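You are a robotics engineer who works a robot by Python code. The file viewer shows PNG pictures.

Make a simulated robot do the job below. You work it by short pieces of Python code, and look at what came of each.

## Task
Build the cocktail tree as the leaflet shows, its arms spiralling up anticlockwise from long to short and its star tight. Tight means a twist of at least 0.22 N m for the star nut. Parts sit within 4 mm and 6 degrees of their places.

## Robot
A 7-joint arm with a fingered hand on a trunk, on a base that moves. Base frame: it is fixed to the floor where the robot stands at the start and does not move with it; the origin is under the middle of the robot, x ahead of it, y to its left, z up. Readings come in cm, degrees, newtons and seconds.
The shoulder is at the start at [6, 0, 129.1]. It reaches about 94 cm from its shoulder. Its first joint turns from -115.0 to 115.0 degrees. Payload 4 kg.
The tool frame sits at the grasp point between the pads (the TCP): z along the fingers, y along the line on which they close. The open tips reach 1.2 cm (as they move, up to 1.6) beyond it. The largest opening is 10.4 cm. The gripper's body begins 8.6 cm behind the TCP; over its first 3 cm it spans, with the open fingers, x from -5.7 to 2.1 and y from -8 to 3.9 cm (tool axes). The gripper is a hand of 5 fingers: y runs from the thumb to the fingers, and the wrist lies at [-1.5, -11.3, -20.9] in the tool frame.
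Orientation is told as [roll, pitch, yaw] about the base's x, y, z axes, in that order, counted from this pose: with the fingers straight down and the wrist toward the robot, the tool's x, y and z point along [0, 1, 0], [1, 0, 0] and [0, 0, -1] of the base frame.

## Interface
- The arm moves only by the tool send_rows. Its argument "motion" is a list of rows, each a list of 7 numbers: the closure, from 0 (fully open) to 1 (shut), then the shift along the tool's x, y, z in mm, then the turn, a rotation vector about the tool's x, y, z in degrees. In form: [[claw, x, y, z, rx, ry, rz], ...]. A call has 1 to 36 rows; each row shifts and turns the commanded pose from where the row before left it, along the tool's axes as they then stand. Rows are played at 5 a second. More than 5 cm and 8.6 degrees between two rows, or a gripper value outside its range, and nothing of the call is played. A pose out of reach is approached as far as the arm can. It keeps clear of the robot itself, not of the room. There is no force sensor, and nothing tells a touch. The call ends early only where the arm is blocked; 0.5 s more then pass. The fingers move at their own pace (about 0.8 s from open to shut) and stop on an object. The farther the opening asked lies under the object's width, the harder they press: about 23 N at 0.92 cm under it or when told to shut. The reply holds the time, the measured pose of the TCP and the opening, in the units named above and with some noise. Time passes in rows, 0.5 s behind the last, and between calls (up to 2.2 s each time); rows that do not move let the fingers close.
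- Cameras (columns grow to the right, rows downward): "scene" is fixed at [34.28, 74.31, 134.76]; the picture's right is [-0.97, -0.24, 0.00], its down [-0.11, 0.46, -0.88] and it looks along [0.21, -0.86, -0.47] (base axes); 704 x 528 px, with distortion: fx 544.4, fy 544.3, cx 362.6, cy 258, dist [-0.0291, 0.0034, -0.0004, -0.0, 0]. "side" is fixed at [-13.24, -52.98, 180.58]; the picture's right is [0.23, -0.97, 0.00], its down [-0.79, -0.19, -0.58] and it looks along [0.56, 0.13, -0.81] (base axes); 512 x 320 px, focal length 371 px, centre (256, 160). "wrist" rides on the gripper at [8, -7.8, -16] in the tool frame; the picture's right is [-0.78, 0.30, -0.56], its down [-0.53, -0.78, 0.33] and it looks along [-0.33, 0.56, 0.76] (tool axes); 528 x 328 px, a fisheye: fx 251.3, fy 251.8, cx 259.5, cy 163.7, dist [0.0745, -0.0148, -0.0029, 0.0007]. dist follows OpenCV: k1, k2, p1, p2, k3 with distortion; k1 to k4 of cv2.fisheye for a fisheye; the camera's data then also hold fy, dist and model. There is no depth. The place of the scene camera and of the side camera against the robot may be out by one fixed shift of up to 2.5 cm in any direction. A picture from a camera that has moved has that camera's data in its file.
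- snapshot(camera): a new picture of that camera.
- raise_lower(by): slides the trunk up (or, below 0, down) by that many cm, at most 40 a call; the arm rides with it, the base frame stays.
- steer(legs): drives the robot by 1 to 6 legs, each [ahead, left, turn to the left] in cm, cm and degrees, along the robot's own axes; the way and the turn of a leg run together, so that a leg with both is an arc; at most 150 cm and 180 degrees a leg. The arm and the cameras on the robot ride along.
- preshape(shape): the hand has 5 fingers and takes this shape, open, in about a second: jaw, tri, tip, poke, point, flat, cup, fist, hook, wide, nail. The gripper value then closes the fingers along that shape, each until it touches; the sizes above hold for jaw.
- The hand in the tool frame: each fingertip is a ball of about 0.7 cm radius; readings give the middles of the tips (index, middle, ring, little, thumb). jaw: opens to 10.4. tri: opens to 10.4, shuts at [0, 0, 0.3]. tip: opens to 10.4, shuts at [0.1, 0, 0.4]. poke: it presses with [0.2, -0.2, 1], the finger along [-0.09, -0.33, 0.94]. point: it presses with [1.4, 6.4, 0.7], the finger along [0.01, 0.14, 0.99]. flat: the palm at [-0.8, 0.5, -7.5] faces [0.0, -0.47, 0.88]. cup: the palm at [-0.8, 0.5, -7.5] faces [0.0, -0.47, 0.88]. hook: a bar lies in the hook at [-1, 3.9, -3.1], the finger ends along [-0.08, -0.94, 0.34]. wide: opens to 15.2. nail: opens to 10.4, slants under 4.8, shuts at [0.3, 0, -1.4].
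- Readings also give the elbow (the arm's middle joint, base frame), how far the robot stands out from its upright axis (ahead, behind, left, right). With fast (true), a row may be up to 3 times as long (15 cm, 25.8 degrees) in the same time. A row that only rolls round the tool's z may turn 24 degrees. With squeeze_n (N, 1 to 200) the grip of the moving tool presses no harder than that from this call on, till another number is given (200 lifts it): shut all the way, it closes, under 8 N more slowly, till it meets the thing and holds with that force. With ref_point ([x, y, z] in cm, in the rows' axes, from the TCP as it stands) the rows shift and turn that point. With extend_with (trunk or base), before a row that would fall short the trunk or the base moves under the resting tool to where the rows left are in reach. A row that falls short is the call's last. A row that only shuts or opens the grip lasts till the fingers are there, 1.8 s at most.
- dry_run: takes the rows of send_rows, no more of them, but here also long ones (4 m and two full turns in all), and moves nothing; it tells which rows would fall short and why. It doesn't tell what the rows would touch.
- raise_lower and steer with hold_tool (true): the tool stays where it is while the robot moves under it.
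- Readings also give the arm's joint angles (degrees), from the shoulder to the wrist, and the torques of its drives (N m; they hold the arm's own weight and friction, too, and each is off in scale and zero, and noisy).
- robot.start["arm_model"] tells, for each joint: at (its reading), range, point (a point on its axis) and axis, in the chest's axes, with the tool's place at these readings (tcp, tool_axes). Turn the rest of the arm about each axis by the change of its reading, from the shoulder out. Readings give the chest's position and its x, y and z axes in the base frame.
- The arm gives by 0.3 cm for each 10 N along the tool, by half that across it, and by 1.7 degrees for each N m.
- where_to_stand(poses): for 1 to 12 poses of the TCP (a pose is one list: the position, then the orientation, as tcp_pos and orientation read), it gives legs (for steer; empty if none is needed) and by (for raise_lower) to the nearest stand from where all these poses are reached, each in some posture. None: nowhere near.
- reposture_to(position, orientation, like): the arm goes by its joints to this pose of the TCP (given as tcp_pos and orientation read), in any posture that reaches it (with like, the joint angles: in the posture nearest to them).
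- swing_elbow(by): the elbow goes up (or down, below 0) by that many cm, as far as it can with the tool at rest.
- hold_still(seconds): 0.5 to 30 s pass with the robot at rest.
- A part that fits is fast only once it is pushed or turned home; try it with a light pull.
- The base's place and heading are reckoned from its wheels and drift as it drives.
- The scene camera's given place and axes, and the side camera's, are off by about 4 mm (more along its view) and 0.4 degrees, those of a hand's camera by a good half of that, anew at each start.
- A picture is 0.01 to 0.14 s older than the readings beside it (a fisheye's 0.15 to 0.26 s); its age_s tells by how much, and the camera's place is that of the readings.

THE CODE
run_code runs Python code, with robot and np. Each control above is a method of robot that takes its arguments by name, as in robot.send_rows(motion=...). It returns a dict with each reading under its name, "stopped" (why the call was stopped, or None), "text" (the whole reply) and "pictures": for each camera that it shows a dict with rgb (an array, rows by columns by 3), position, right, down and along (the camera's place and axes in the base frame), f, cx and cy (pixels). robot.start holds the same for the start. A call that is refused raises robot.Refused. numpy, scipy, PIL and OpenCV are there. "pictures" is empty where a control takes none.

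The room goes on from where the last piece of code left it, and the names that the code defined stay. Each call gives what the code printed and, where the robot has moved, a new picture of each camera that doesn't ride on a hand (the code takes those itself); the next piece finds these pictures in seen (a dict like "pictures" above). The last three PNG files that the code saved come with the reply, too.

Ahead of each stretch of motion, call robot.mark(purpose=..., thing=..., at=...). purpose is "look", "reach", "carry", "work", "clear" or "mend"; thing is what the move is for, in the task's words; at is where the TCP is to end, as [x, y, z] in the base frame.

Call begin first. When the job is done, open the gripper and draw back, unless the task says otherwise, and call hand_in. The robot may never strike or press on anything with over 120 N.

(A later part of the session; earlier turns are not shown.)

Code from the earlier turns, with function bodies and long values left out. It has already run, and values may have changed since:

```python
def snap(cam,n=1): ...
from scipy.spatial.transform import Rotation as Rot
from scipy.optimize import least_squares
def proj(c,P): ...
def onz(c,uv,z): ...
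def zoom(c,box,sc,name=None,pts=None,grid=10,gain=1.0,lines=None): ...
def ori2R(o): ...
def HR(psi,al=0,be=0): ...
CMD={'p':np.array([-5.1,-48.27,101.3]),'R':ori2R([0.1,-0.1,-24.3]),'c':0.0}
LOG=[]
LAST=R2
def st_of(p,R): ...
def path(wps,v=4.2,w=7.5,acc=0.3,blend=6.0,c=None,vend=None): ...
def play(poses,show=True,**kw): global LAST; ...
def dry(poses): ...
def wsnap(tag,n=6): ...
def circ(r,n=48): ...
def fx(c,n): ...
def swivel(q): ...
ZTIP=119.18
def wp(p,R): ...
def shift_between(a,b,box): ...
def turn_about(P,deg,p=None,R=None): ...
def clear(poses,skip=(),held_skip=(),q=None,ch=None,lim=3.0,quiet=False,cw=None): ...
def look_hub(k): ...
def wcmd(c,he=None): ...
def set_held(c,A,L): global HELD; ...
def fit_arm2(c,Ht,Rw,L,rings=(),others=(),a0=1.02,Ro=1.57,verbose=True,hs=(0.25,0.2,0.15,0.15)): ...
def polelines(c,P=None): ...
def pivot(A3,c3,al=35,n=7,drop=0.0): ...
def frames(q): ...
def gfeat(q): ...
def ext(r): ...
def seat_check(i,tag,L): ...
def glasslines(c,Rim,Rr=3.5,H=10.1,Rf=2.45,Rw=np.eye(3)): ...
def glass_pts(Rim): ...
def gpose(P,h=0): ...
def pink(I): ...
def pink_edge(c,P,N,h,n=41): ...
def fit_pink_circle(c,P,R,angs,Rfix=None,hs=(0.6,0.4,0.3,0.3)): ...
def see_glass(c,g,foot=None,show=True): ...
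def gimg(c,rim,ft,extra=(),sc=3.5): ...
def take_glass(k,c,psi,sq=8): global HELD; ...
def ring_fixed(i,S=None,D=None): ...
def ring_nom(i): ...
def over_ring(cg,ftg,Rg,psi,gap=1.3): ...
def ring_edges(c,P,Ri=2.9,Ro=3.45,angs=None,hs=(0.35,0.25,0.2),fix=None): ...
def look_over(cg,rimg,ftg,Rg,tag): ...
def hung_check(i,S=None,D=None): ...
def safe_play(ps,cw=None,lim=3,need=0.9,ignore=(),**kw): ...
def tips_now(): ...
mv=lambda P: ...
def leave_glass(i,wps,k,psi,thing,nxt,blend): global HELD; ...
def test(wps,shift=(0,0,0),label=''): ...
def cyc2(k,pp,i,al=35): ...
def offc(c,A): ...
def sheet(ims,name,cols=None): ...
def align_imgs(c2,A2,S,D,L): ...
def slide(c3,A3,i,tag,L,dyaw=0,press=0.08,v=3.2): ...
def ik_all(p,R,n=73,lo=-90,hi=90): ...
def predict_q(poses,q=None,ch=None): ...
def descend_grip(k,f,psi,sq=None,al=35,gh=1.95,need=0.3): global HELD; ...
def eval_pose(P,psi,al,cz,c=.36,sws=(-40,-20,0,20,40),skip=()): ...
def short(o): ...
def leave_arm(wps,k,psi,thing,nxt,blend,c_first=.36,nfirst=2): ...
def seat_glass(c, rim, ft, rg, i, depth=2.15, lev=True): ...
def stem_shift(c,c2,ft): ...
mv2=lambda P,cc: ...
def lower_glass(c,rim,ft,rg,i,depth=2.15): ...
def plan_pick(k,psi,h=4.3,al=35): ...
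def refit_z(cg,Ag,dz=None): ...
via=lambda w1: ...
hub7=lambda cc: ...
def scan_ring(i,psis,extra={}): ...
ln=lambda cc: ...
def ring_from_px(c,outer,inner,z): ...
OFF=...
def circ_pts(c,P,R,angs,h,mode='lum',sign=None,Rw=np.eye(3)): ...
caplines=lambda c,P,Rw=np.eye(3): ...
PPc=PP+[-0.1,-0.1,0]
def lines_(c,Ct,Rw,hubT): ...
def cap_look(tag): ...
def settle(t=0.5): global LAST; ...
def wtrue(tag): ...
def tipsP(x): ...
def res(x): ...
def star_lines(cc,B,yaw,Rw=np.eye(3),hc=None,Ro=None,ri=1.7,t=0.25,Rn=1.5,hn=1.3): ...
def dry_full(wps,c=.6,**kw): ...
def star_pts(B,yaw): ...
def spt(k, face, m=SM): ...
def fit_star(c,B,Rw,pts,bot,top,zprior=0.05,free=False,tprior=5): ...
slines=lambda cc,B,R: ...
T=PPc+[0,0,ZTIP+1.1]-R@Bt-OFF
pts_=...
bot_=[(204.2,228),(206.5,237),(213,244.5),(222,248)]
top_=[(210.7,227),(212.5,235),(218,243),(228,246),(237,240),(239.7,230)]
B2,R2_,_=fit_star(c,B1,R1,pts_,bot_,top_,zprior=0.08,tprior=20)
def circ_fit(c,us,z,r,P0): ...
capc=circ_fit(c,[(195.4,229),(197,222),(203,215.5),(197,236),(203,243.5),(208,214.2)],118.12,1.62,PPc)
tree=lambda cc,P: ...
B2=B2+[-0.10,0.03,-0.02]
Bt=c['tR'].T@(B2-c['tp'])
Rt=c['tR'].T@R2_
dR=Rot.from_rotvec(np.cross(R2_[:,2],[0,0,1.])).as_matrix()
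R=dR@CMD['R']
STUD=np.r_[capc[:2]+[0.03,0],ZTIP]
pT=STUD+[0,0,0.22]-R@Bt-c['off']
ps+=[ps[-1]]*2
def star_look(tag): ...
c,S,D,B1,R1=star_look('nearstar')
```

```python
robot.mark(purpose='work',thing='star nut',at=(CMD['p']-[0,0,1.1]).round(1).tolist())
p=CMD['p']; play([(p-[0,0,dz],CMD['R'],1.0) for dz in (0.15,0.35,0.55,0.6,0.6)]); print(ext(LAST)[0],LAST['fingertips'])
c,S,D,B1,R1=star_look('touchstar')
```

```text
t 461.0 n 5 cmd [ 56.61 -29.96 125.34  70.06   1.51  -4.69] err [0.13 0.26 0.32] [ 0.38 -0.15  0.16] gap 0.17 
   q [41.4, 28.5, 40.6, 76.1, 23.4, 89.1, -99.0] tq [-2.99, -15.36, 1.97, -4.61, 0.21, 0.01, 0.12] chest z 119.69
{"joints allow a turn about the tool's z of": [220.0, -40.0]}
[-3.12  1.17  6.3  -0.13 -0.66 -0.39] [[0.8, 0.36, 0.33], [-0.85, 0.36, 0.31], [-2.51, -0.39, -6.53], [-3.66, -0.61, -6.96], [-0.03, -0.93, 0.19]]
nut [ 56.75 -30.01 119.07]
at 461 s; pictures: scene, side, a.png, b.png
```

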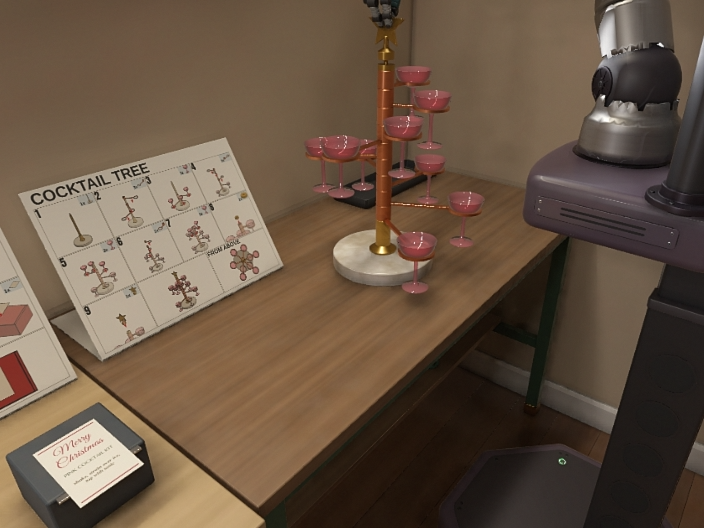

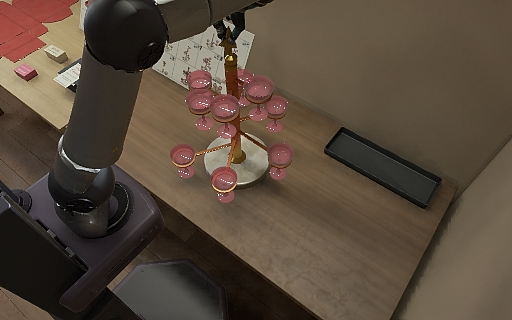

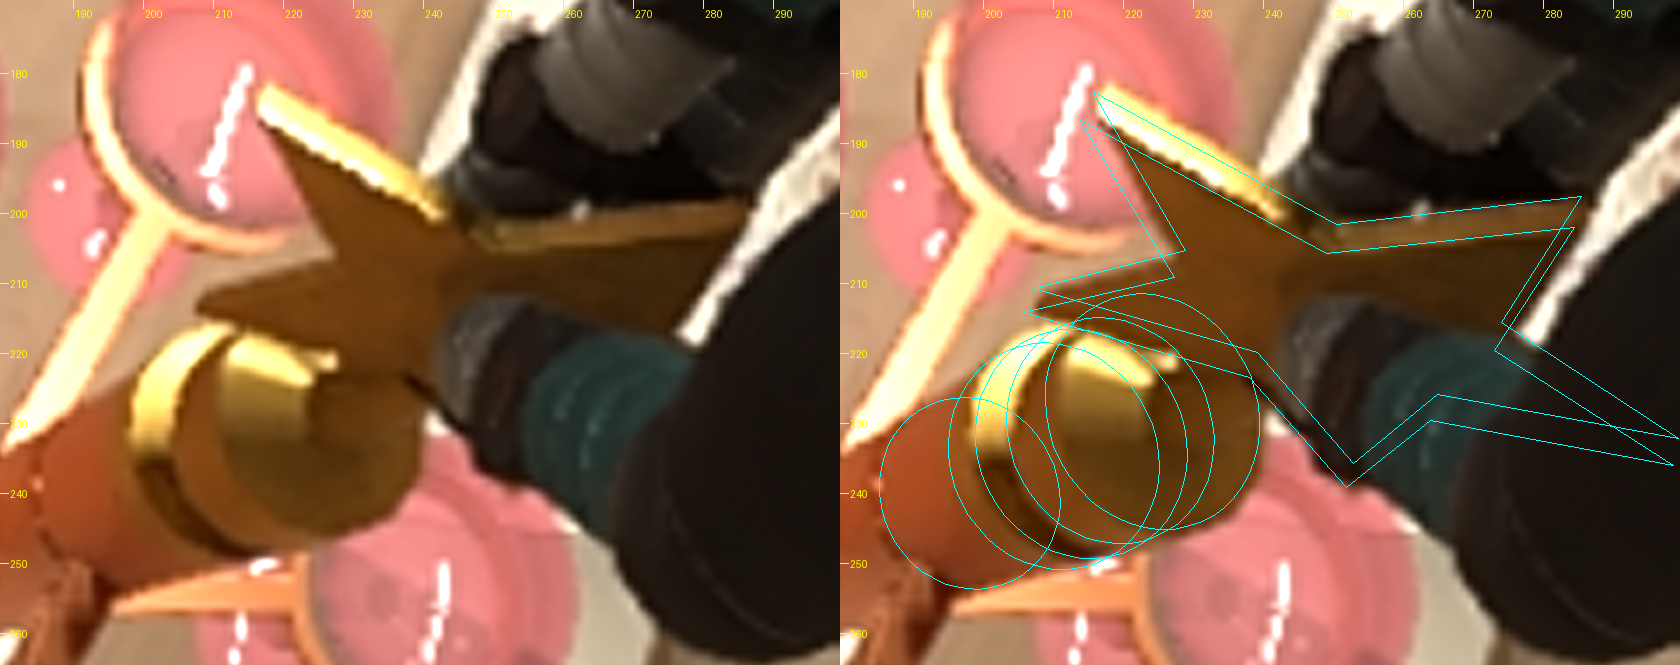

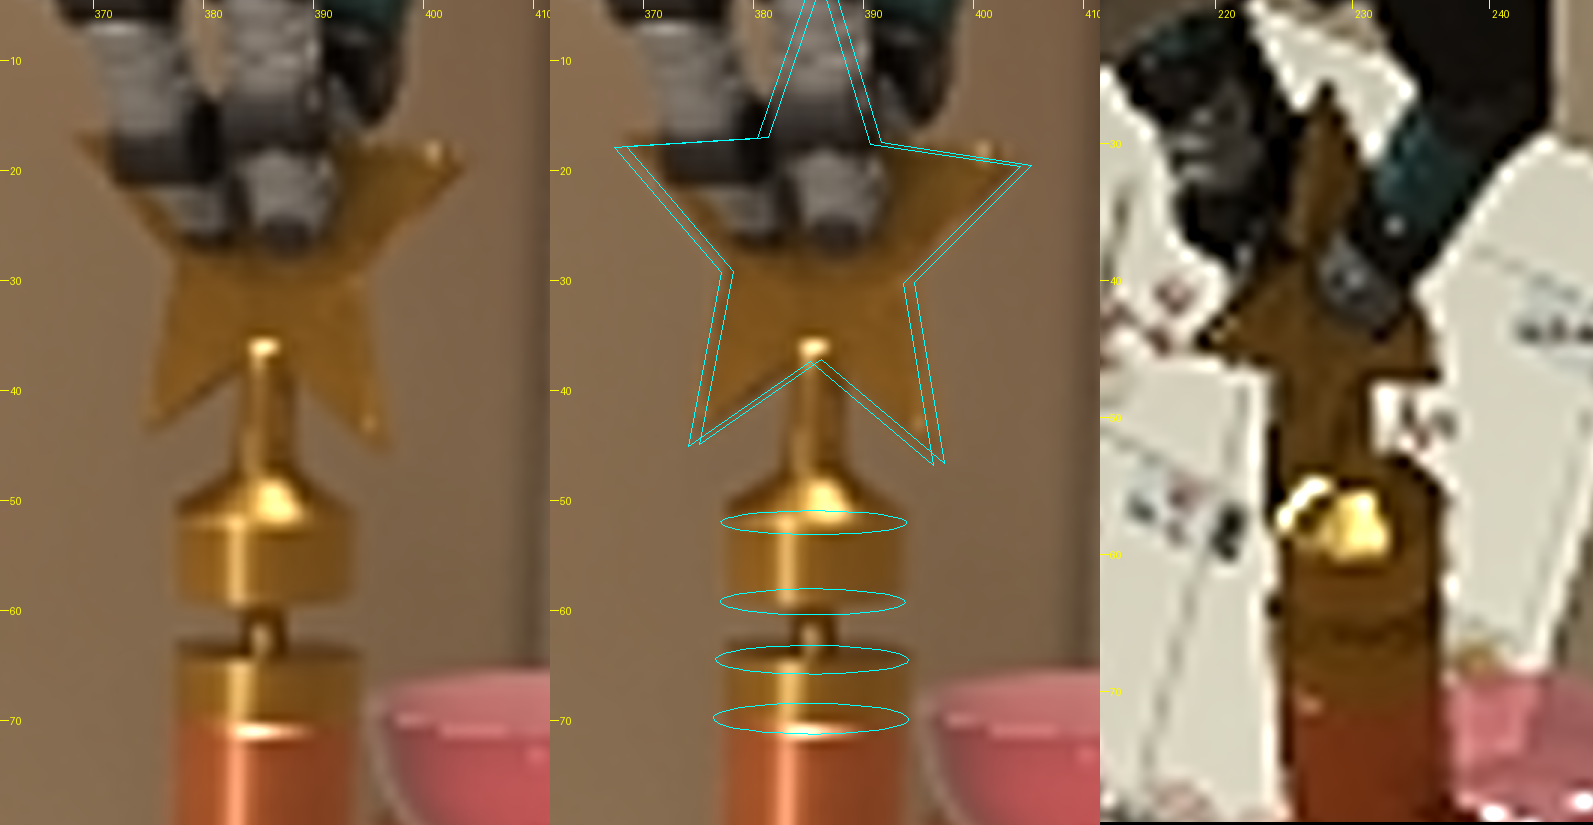

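```python
AX=CMD['p']+CMD['R']@(Bt+[-0.03,-0.03,0]); print(AX)
def turn_rows(deg,dz=0,step=8.2,c=1.0,acc=0.4,ax=None,p0=None,R0=None,dxy=(0,0)):
    ax=AX if ax is None else ax; p0=CMD['p'] if p0 is None else p0; R0=CMD['R'] if R0 is None else R0
    for n in range(1,200):
        k=np.arange(n); sp=np.minimum(1,np.minimum((k+.8)*acc,(n-1-k+.8)*acc))
        if sp.sum()*step>=abs(deg): break
    ts=np.cumsum(sp)/sp.sum(); out=[]
    for t in ts:
        p,R=turn_about(ax,deg*t,p0,R0); out.append((p+np.r_[dxy,-dz]*t,R,c))
    return out
def nut_gap(S):
    col=S['avg'][50:72,389:393].mean(1); bg=S['avg'][56:62,398:402].mean((0,1)); return col
def scene_star(tag=None):
    S=fx(snap('scene',12),'s'); return S
S_prev=S
ps=turn_rows(-95,dz=0.05); ps+=[ps[-1]]; clear(ps,lim=3,held_skip=('pole','cap'),cw=.97); t=dry(ps); print(t)
if t.startswith('every'):
    play(ps); print(ext(LAST)[0],LAST['fingertips'],LAST['elbow'])
    c,S,D,B1,R1=star_look('turn1'); print('pole shift',shift_between(S_prev,S,(372,64,398,100)),'nut shift',shift_between(S_prev,S,(375,49,396,62)))
```

```text
[ 56.65 -30.24 118.74]
clearance: {'S2*': (1.63, 'held', 12)} of 15
  q end [ 83. -13.  70. 109.  31.  37. -25.] min margin 5.0 min|q6| 37.0 max step 20.0 unreach 0
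every row is in reach
t 464.4 n 15 cmd [ 56.94 -30.23 125.29 -24.94   1.51  -4.69] err [0.11 0.32 0.02] [ 0.38  0.14 -0.02] gap 0.03 
   q [43.0, -4.5, 38.8, 108.9, 10.8, 33.5, -8.7] tq [-1.6, -7.87, 0.07, -9.05, 0.33, -1.86, 0.25] chest z 119.62
{"joints allow a turn about the tool's z of": [140.0, -150.0]}
[-3.59  1.38 -1.78  0.04 -0.16  0.12] [[0.82, 0.17, 0.31], [-0.9, 0.32, 0.36], [-2.51, -0.39, -6.53], [-3.67, -0.69, -7.03], [-0.03, -0.93, 0.19]] [15.08, -9.89, 154.49]
nut [ 56.81 -30.03 118.72]
pole shift (array([-0.03, -0.02], dtype=float32), 0.992) nut shift None
at 464 s; pictures: scene, side, a.png, b.png
```

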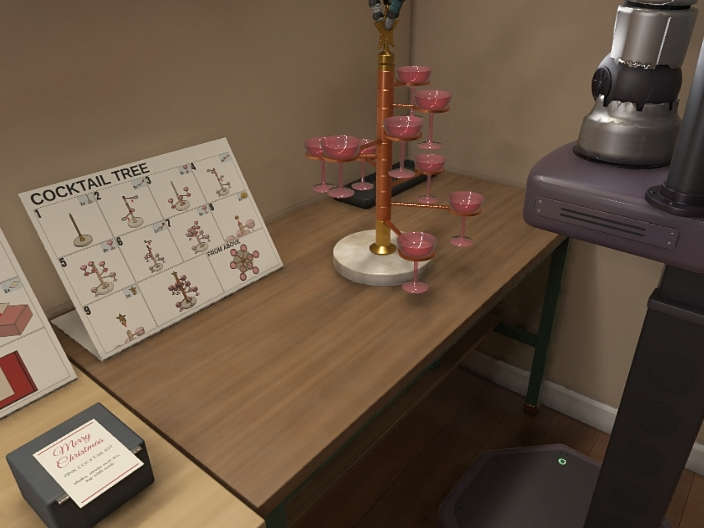

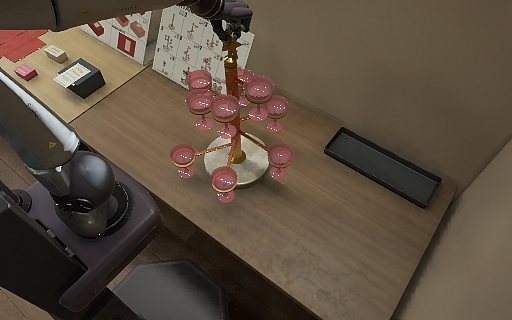

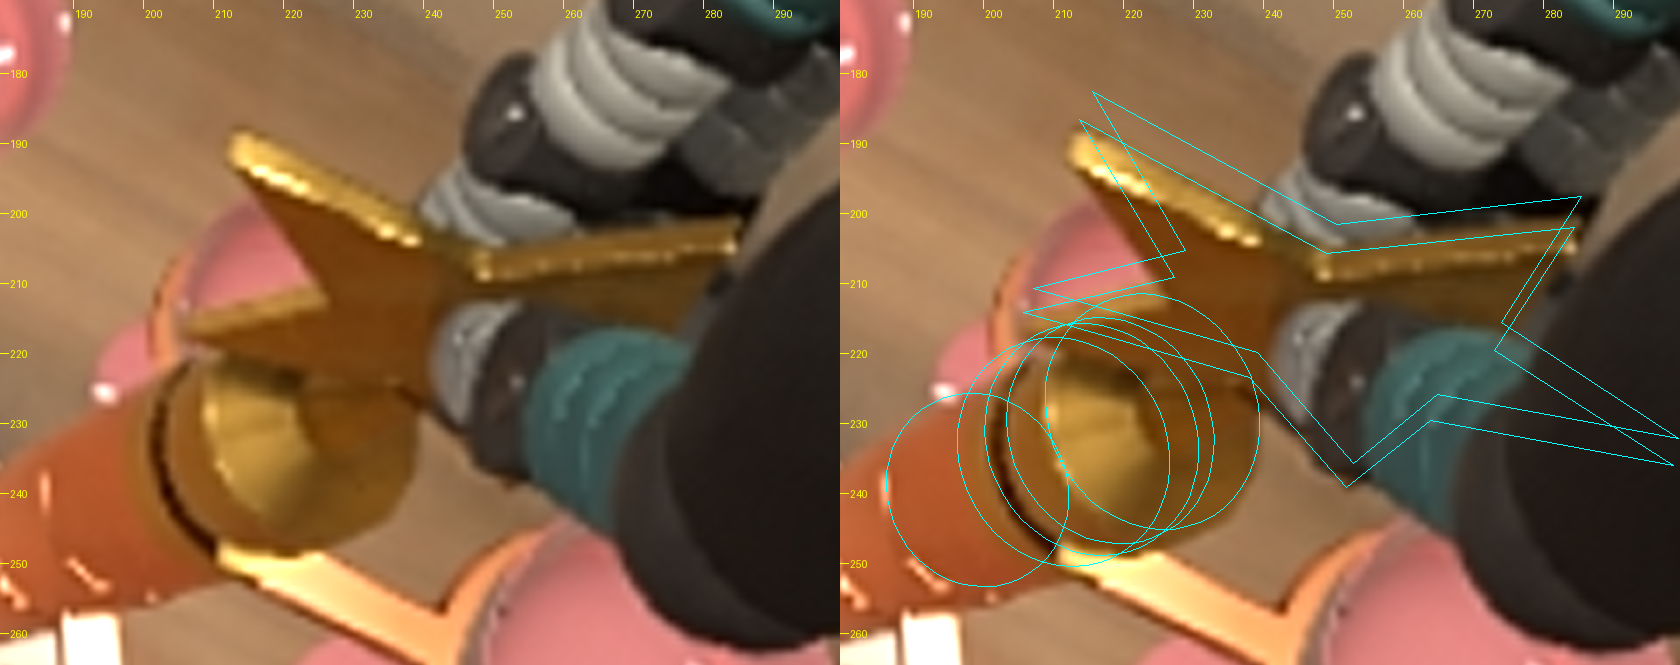

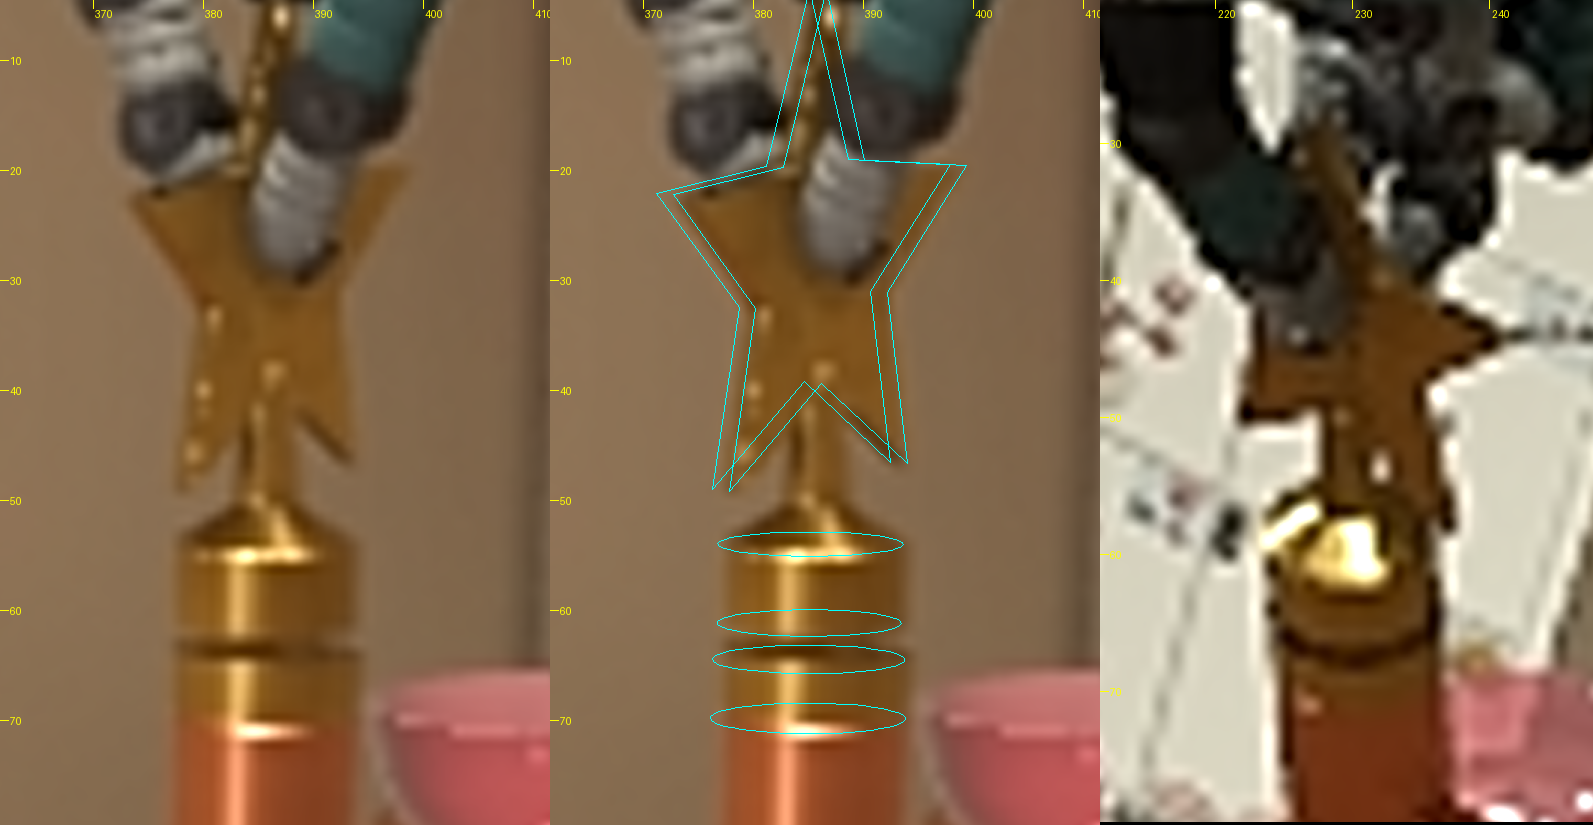

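```python
S_prev=S
ps=turn_rows(-85,dz=0.15,dxy=(-0.1,0.0)); ps+=[ps[-1]]; clear(ps,lim=3,held_skip=('pole','cap'),cw=.97); t=dry(ps); print(t)
def prof(S): return S['avg'][46:72,382:385].mean((1,2)), S['avg'][46:72,388:392].mean((1,2))
if t.startswith('every'):
    play(ps); print(ext(LAST)[0],LAST['fingertips'],LAST['elbow'])
    c,S,D,B1,R1=star_look('turn2'); print('pole shift',shift_between(S_prev,S,(372,66,398,100)),'nut shift',shift_between(S_prev,S,(377,50,394,61)))
```

```text
clearance: {'S2*': (1.5, 'held', 13)} of 14
  q end [ 24.  23.  55.  88. -56.  99. 120.] min margin 13.0 min|q6| 33.0 max step 18.0 unreach 0
every row is in reach
t 467.3 n 14 cmd [  56.59  -30.53  125.14 -109.94    1.51   -4.69] err [0.18 0.24 0.2 ] [ 0.21 -0.28  0.18] gap 0.03 
   q [25.1, 23.6, 57.3, 88.1, -56.6, 99.1, 120.3] tq [-2.9, -15.47, 2.92, -6.09, -1.27, 0.25, 0.24] chest z 119.69
{"joints allow a turn about the tool's z of": [50.0, -230.0]}
[-3.66 -0.49  0.05  0.49 -0.39  0.19] [[0.82, 0.17, 0.31], [-0.9, 0.32, 0.36], [-2.51, -0.39, -6.53], [-3.67, -0.69, -7.03], [-0.14, -0.78, 0.15]] [25.17, -23.0, 151.81]
nut [ 56.69 -30.08 118.75]
pole shift (array([-0.01,  0.01], dtype=float32), 0.999) nut shift (array([-0.26, -0.17], dtype=float32), 0.833)
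at 467 s; pictures: scene, side, a.png, b.png
```

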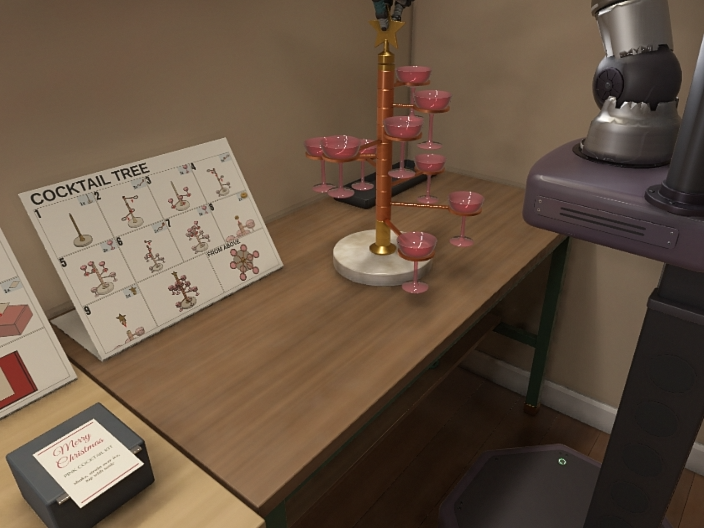

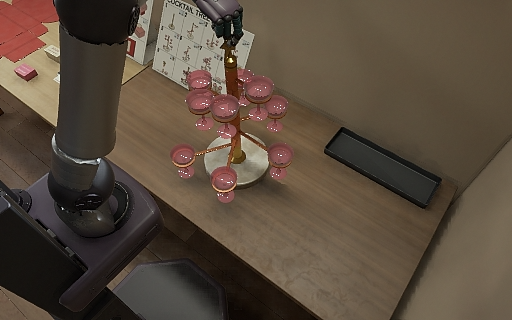

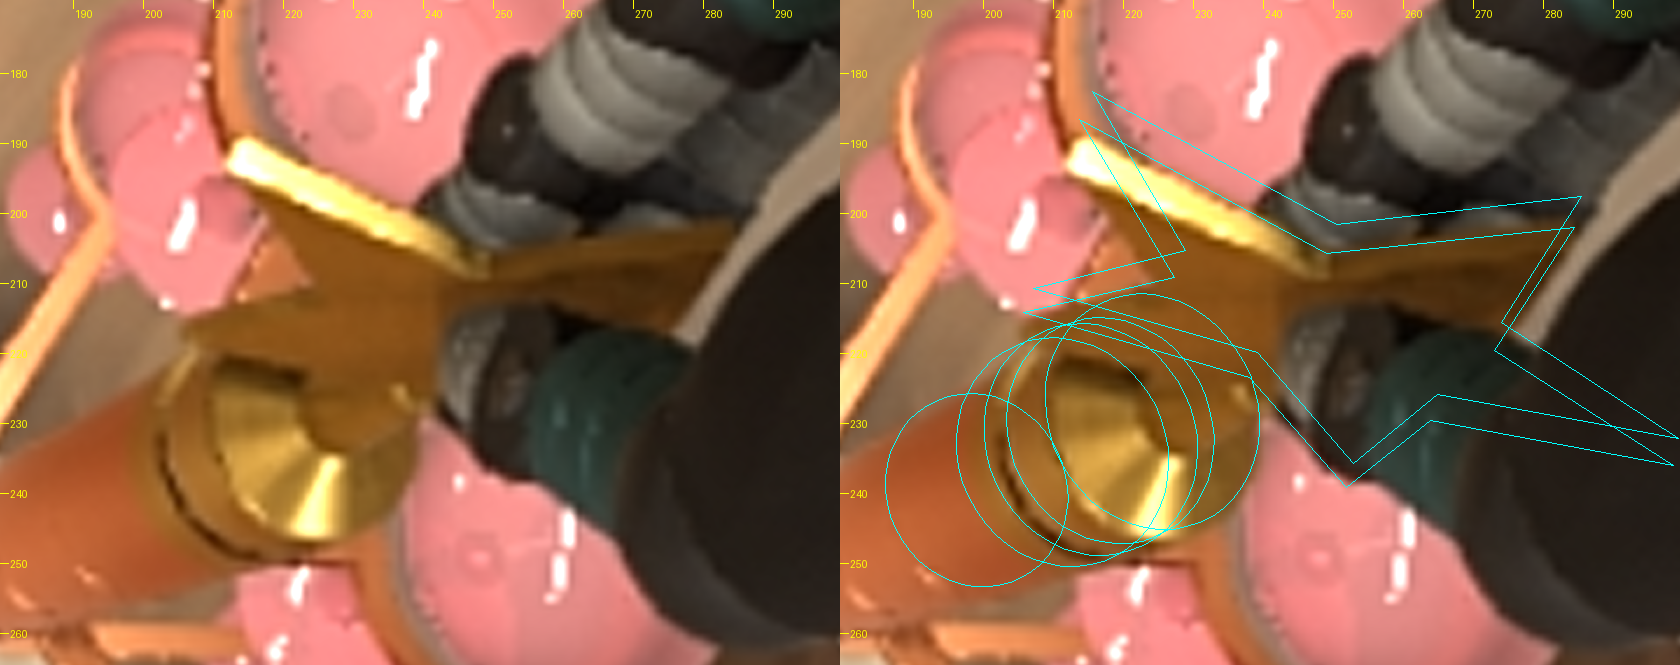

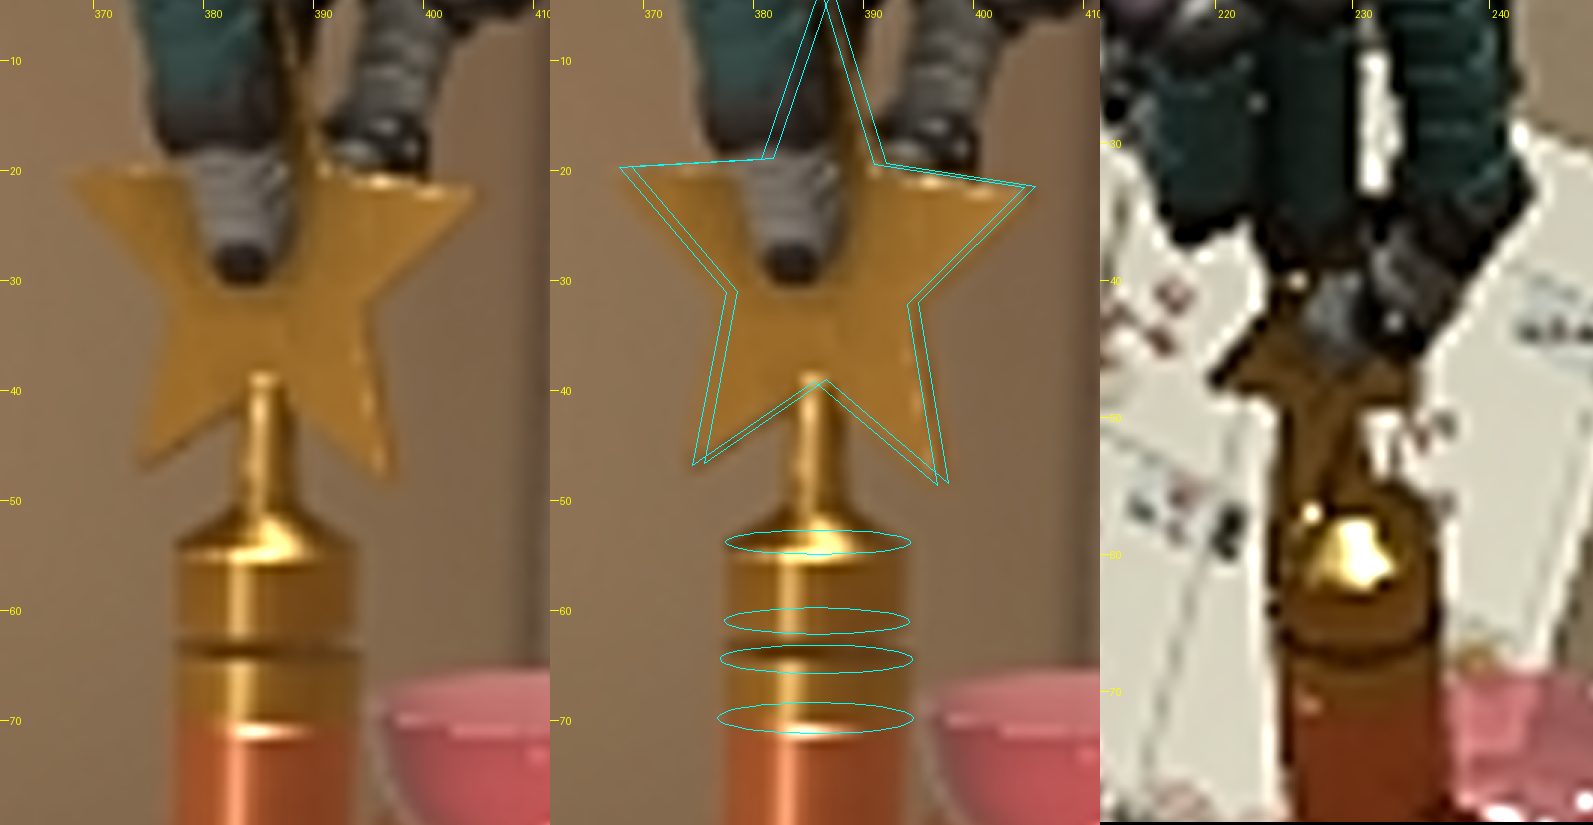

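```python
c,S,D,B,R=star_look('s_a')
print(LAST['text'])
```

```text
nut [ 56.69 -30.08 118.75]
time: 467.3
tcp_pos: [56.77, -30.29, 125.34]
orientation: [1.7, -4.4, -109.9]
finger_gap: 0.03
shape: tri
fingertips: [[0.82, 0.17, 0.31], [-0.9, 0.32, 0.36], [-2.51, -0.39, -6.53], [-3.67, -0.69, -7.03], [-0.14, -0.78, 0.15]]
joint angles: [25.1, 23.6, 57.3, 88.1, -56.6, 99.1, 120.3]
joint torques: [-2.9, -15.47, 2.92, -6.09, -1.27, 0.25, 0.24]
elbow: [25.17, -23.0, 151.81]
joints allow a turn about the tool's z of: [50.0, -230.0]
trunk travel left (down, up): [-77.7, 21.3]
robot x, y, heading: [10.76, -9.85, -24.3]
stands out: [53.4, 27.6, 27.6, 27.6]
chest position: [10.57, -9.9, 119.69]
chest axes: [[0.9116, -0.4112, -0.0012], [0.4112, 0.9116, -0.0005], [0.0013, 0.0, 1.0]]
at 467 s; pictures: a.png, b.png
```

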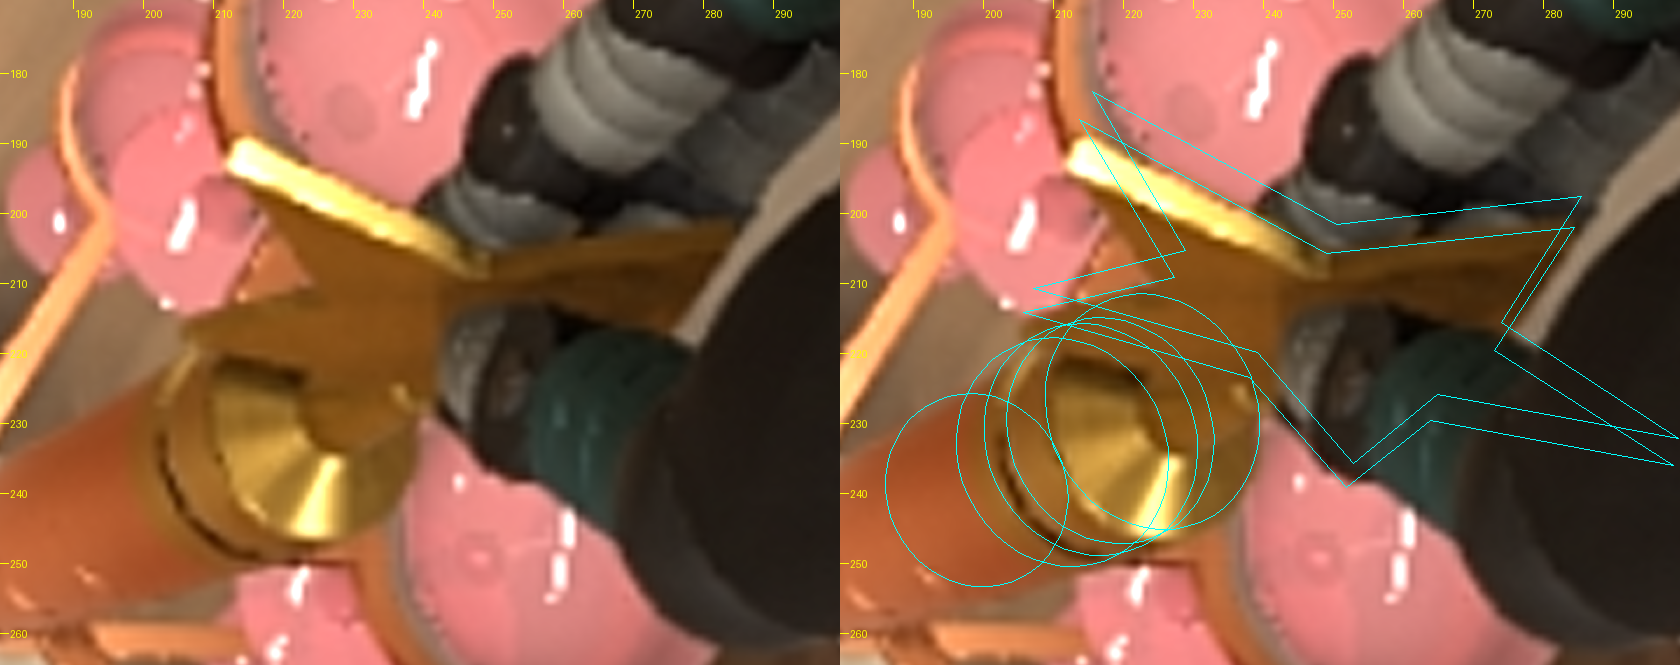

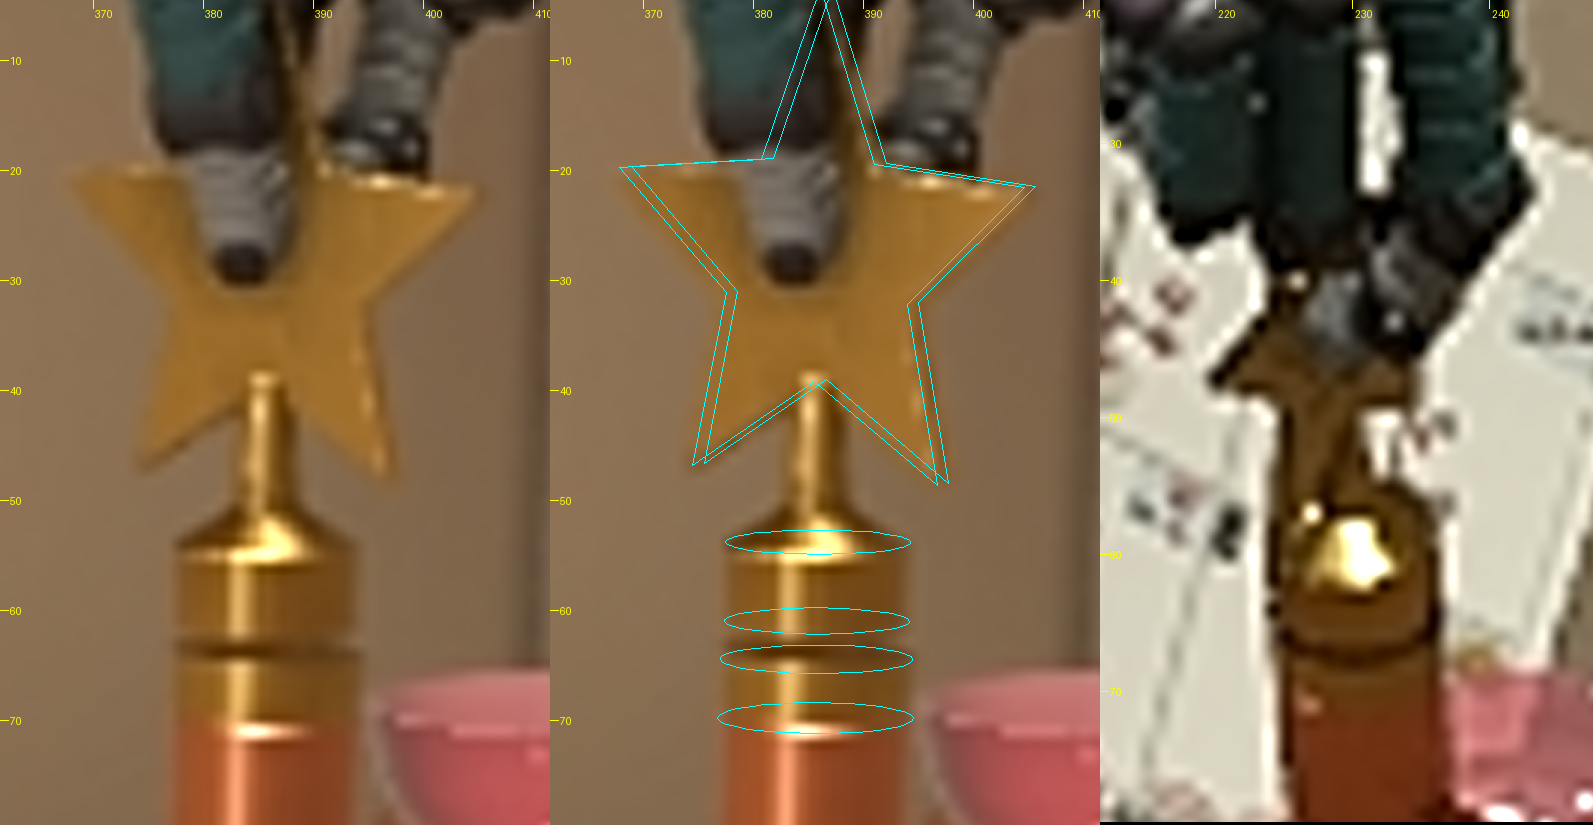

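```python
for L in LOG[-12:]:
    r=L['r']; print(r['time'],st_of(L['p'],L['R']),'e',L['e'],'er',L['er'],'nut',(np.array(r['tcp_pos'])+ori2R(r['orientation'])@Bt).round(2),'q7',r['joint torques'][-1],'ext',ext(r)[0].round(2),r['fingertips'][0],r['fingertips'][1],r['fingertips'][4])
```

```text
437.8 [ 56.69 -29.98 120.51  12.     0.     0.  ] e [0.27 0.15 0.09] er [ 0.43 -0.11 -0.1 ] nut [ 56.28 -30.21 114.05] q7 0.08 ext [-0.64  0.61  1.87 -0.07 -0.02 -0.09] [0.93, 1.49, 0.42] [-0.94, 1.65, 0.45] [0.08, -2.37, 0.37]
439.3 [ 56.71 -29.97 119.41  12.     0.     0.  ] e [ 0.3   0.31 -0.03] er [ 0.43 -0.11 -0.1 ] nut [ 56.33 -30.04 112.83] q7 0.11 ext [-1.41  0.29  2.33 -0.03 -0.05 -0.04] [0.93, 1.49, 0.42] [-0.94, 1.65, 0.45] [-0.03, -2.27, 0.37]
440.4 [ 56.71 -29.97 118.26  12.     0.     0.  ] e [0.11 0.2  0.28] er [ 0.45 -0.21 -0.1 ] nut [ 56.16 -30.15 111.99] q7 0.03 ext [-1.63  2.63  4.91 -0.28 -0.2  -0.21] [0.82, 1.42, 0.4] [-0.87, 1.62, 0.38] [-0.03, -2.27, 0.37]
442.1 [ 56.71 -29.97 118.26  12.     0.     0.  ] e [0.04 0.24 0.11] er [ 0.47 -0.31 -0.2 ] nut [ 56.1  -30.1  111.82] q7 0.13 ext [-1.5   0.83  1.38 -0.09 -0.29 -0.09] [0.95, 3.27, 0.46] [-0.73, 3.19, 0.43] [0.04, -3.3, 0.24]
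447.8 [ 29.78 -38.79  87.08 138.6    0.     0.  ] e [ 0.25  0.3  -0.02] er [0.41 0.31 0.2 ] nut [ 30.75 -38.74  80.51] q7 0.14 ext [-1.23  0.5   1.77 -0.12 -0.35 -0.06] [0.95, 3.27, 0.46] [-0.73, 3.19, 0.43] [0.04, -3.3, 0.24]
449.2 [ 29.72 -38.83  82.58 138.6    0.     0.  ] e [0.25 0.5  0.05] er [0.48 0.24 0.2 ] nut [ 30.7  -38.57  76.08] q7 0.11 ext [-1.79  1.47  6.64 -0.43 -0.82 -0.11] [0.94, 2.42, 0.41] [-0.8, 2.39, 0.45] [0.01, -2.39, 0.25]
452.6 [ 29.7  -39.1   82.58 138.6    0.     0.  ] e [ 0.21  0.56 -0.05] er [0.41 0.31 0.2 ] nut [ 30.63 -38.79  75.98] q7 0.14 ext [-1.2   1.04  5.24 -0.37 -0.7  -0.06] [0.73, 0.35, 0.29] [-0.91, 0.46, 0.33] [0.0, -0.91, 0.28]
458.5 [ 56.61 -29.75 126.7   70.     0.     0.  ] e [-0.05  0.02  0.06] er [ 0.32 -0.01  0.1 ] nut [ 56.56 -30.51 120.21] q7 0.07 ext [ 1.13 -0.15 -0.02 -0.12  0.22 -0.02] [0.8, 0.36, 0.33] [-0.85, 0.36, 0.31] [-0.18, -0.89, 0.23]
459.9 [ 56.61 -29.96 125.94  70.06   1.51  -4.69] e [ 0.07  0.02 -0.01] er [0.36 0.07 0.08] nut [ 56.69 -30.15 119.34] q7 0.11 ext [-0.6  -0.19 -0.36 -0.03  0.05 -0.  ] [0.8, 0.36, 0.33] [-0.85, 0.36, 0.31] [-0.03, -0.93, 0.19]
461.0 [ 56.61 -29.96 125.34  70.06   1.51  -4.69] e [0.13 0.26 0.32] er [ 0.38 -0.15  0.16] nut [ 56.78 -29.9  119.07] q7 0.12 ext [-3.12  1.17  6.3  -0.13 -0.66 -0.39] [0.8, 0.36, 0.33] [-0.85, 0.36, 0.31] [-0.03, -0.93, 0.19]
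464.4 [ 56.94 -30.23 125.29 -24.94   1.51  -4.69] e [0.11 0.32 0.02] er [ 0.38  0.14 -0.02] nut [ 56.79 -29.87 118.72] q7 0.25 ext [-3.59  1.38 -1.78  0.04 -0.16  0.12] [0.82, 0.17, 0.31] [-0.9, 0.32, 0.36] [-0.03, -0.93, 0.19]
467.3 [  56.59  -30.53  125.14 -109.94    1.51   -4.69] e [0.18 0.24 0.2 ] er [ 0.21 -0.28  0.18] nut [ 56.78 -30.02 118.75] q7 0.24 ext [-3.66 -0.49  0.05  0.49 -0.39  0.19] [0.82, 0.17, 0.31] [-0.9, 0.32, 0.36] [-0.14, -0.78, 0.15]
at 467 s; pictures: none, as the robot has not moved
```

```python
AXc=np.array([56.60,-30.12])      # stud axis in commanded coordinates
PT=np.array([-0.05,-0.27,0])      # star axis in the tool frame
def gpose(psi,z):
    R=HR(psi); p=np.r_[AXc,z]-R@PT; return p,R
def back_rows(psi1,z1,cend=0.62,step=8.3,lead=1):
    s0=st_of(CMD['p'],CMD['R']); psi0=s0[3]; deg=psi1-psi0
    for n in range(1,200):
        k=np.arange(n); sp=np.minimum(1,np.minimum((k+.6)*.3,(n-1-k+.7)*.35))
        if sp.sum()*step>=abs(deg): break
    ts=np.cumsum(sp)/sp.sum(); d0=CMD['p']-gpose(psi0,z1)[0]; out=[(CMD['p'],CMD['R'],0.0)]*lead
    for t in ts:
        psi=psi0+deg*t; f=max(0,1-t/0.35); f=f*f*(3-2*f); p=gpose(psi,z1)[0]+d0*f
        rem=abs(psi1-psi); cc=float(np.interp(rem,[0,8,36],[cend,0.45,0.0]))
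        out.append((p,HR(psi,s0[4]*f,s0[5]*f),cc))
    return out
ps=back_rows(74,125.05); print(len(ps),dry(ps)); print(ps[-1][0])
S_ref=S; 
robot.mark(purpose='reach',thing='star nut',at=[float(x) for x in ps[-1][0]])
HELD=None
play(ps)
W=wsnap('s_b',8); W['off']=np.array([OFF[0],OFF[1],LOG[-1]['e'][2]]); c=wcmd(W); S=fx(snap('scene',12),'s'); D=fx(snap('side',8),'d')
print(LAST['fingertips'])
sheet([zoom(c,(150,140,330,290),5,gain=1.6)],'a.png')
sheet([zoom(S,(355,0,420,80),10,gain=1.4),zoom(S_ref,(355,0,420,80),10,gain=1.4),zoom(D,(205,10,255,80),11.4,gain=1.3)],'b.png')
```

```text
26 every row is in reach
[ 56.63 -29.85 125.05]
t 474.2 n 26 cmd [ 56.63 -29.85 125.05  74.     0.     0.  ] err [0.2  0.09 0.07] [0.25 0.14 0.1 ] gap 3.81 
   q [51.6, 36.6, 65.4, 76.1, 4.5, 86.7, -90.1] tq [-2.33, -17.69, 3.95, -4.92, 0.95, 0.03, 0.15] chest z 119.68
{"joints allow a turn about the tool's z of": [160.0, -40.0]}
[[0.83, 2.51, 0.35], [-0.89, 2.54, 0.36], [-2.47, -0.75, -5.58], [-3.58, -0.77, -6.21], [0.0, -2.47, 0.26]]
at 474 s; pictures: scene, side, a.png, b.png
```

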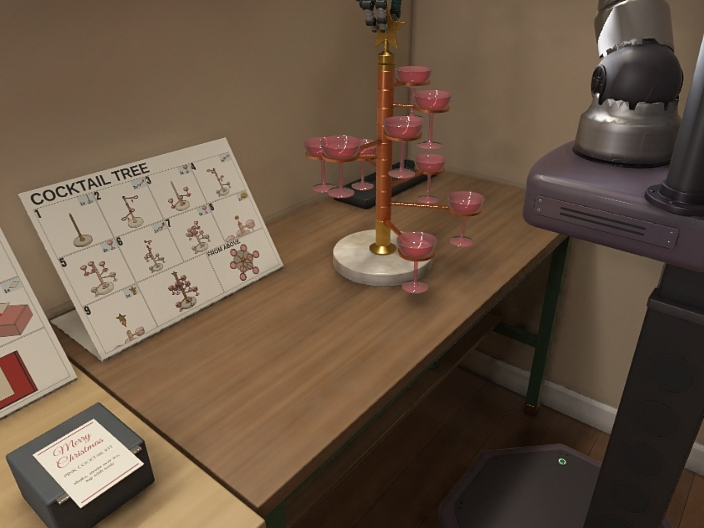

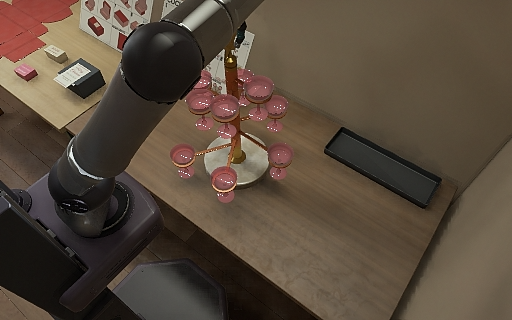

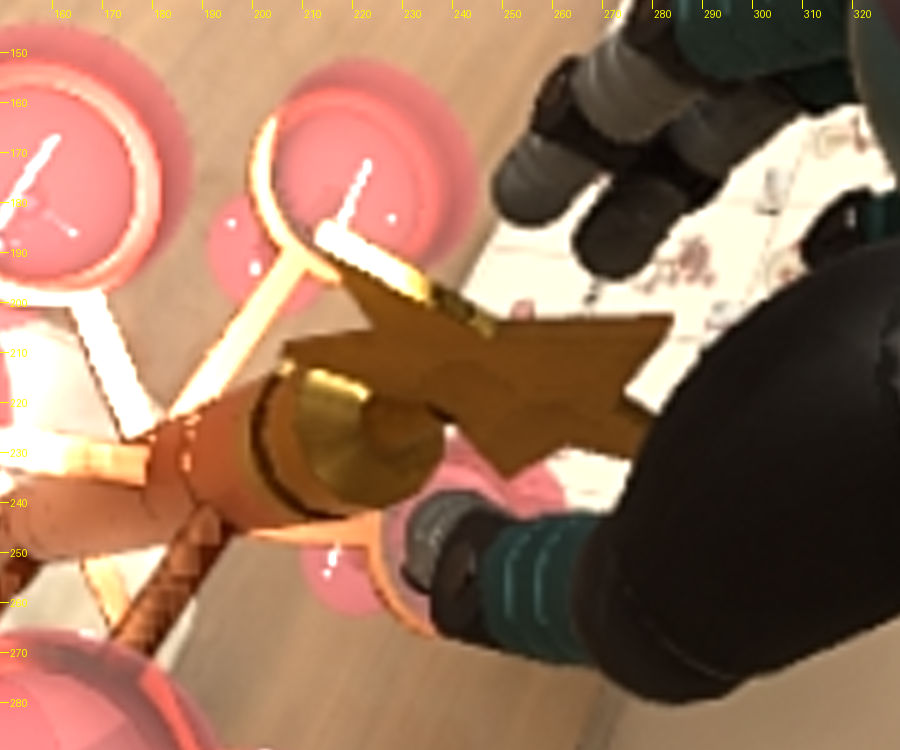

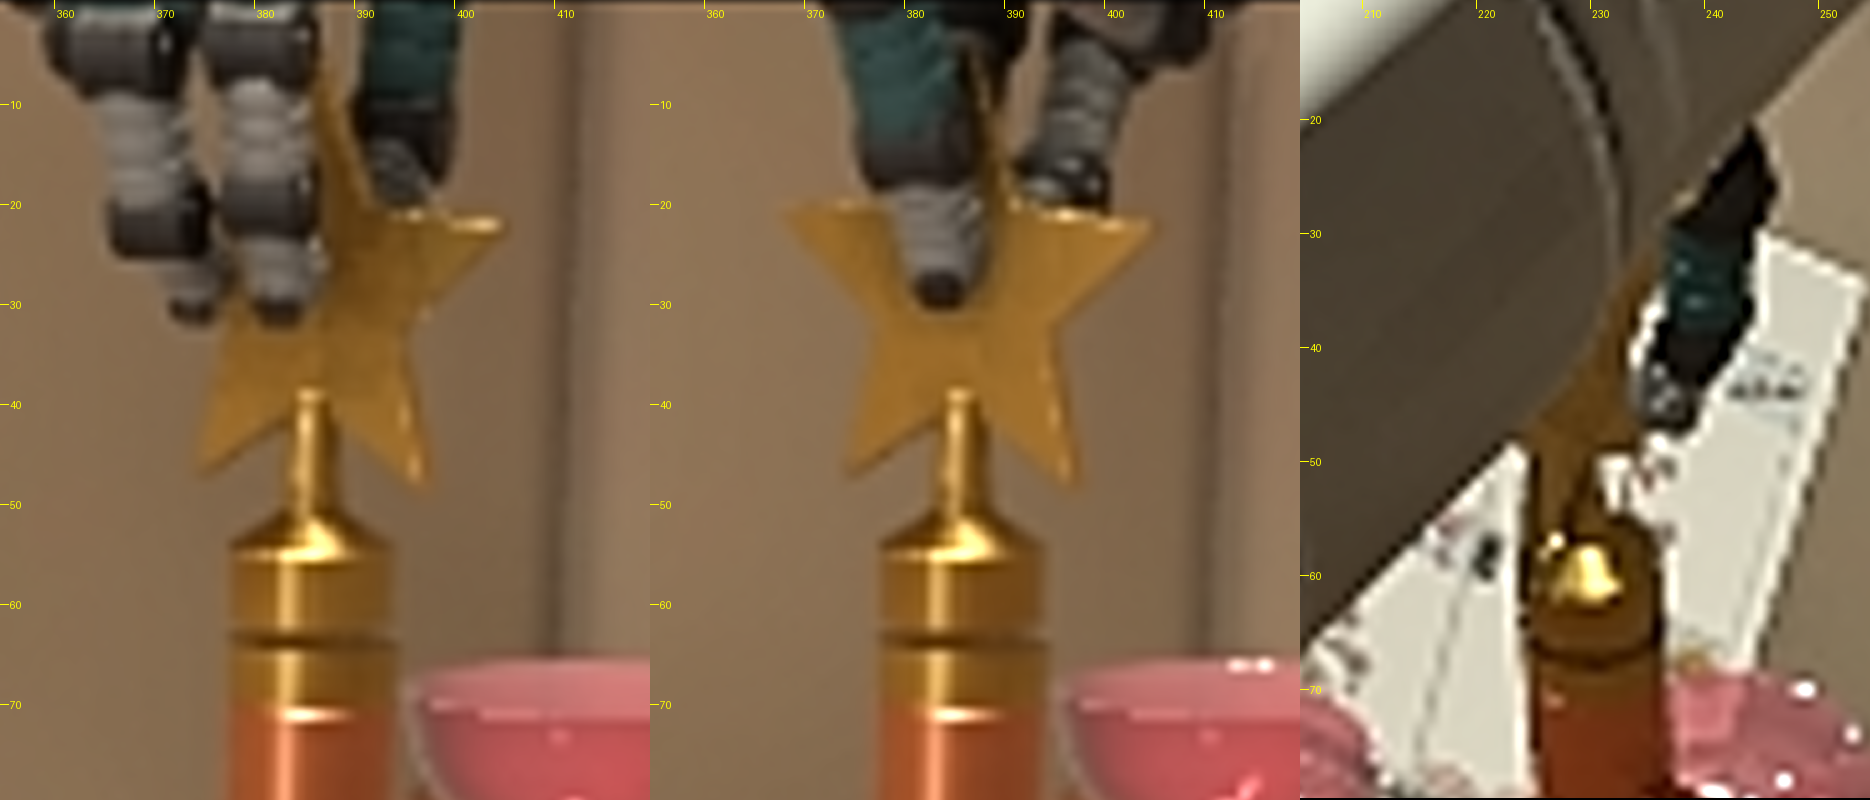

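```python
S0=S
AX=np.r_[AXc,118.4]
robot.mark(purpose='work',thing='star nut',at=[float(x) for x in turn_about(AX,-184)[0]])
ps=[(CMD['p'],CMD['R'],1.0)]*2+turn_rows(-92,dz=0.04)
print(dry(ps)); play(ps)
def st_report(tag,Sref):
    W=wsnap(tag,8); W['off']=np.array([OFF[0],OFF[1],LOG[-1]['e'][2]]); c=wcmd(W); S=fx(snap('scene',16),'s'); D=fx(snap('side',8),'d')
    r=LOG[-1]['r']; print('tips',r['fingertips'][0],r['fingertips'][1],r['fingertips'][4],'q7',r['joint torques'][-1],'ext',ext(r)[0].round(2))
    print('nut',shift_between(Sref,S,(374,50,397,60)),'cap/hub',shift_between(Sref,S,(374,66,394,90)),'glass L1',shift_between(Sref,S,(445,188,488,250)),'glass',shift_between(Sref,S,(395,228,440,296)))
    for s_ in (Sref,S): print(s_['avg'][50:74,379:392].mean((1,2)).round(0).astype(int))
    sheet([zoom(c,(180,160,300,265),7,gain=1.6)],'a.png')
    sheet([zoom(S,(362,5,412,80),11,gain=1.4),zoom(Sref,(362,5,412,80),11,gain=1.4),zoom(D,(212,20,248,80),13.7,gain=1.3)],'b.png')
    return c,S,D
c,S1,D=st_report('s_c',S0)
```

```text
every row is in reach
t 479.6 n 16 cmd [ 56.87 -30.16 125.01 -18.     0.     0.  ] err [0.29 0.1  0.14] [ 0.44 -0.25  0.1 ] gap 0.0 
   q [61.4, -1.2, 57.1, 105.0, 12.0, 39.7, -16.9] tq [-2.49, -5.95, 1.05, -7.68, 0.63, -1.38, 0.23] chest z 119.68
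{"joints allow a turn about the tool's z of": [130.0, -130.0]}
tips [0.82, 0.18, 0.39] [-0.92, 0.42, 0.28] [-0.12, -0.91, 0.28] q7 0.23 ext [-4.69  0.35  1.41 -0.07 -0.18 -0.01]
nut (array([ 0.23, -0.08], dtype=float32), 0.906) cap/hub (array([-0.03, -0.02], dtype=float32), 0.999) glass L1 (array([ 0.04, -0.05], dtype=float32), 0.969) glass (array([-0.02, -0.01], dtype=float32), 0.986)
[ 68  60  63  75  84 128  63  65  67  68  69  70  70  49  38  70  70  68  68  66  70 114  70  70]
[ 71  71  82  84  94 131  74  68  71  71  72  73  73  52  38  70  71  69  68  67  71 115  70  70]
at 480 s; pictures: scene, side, a.png, b.png
```

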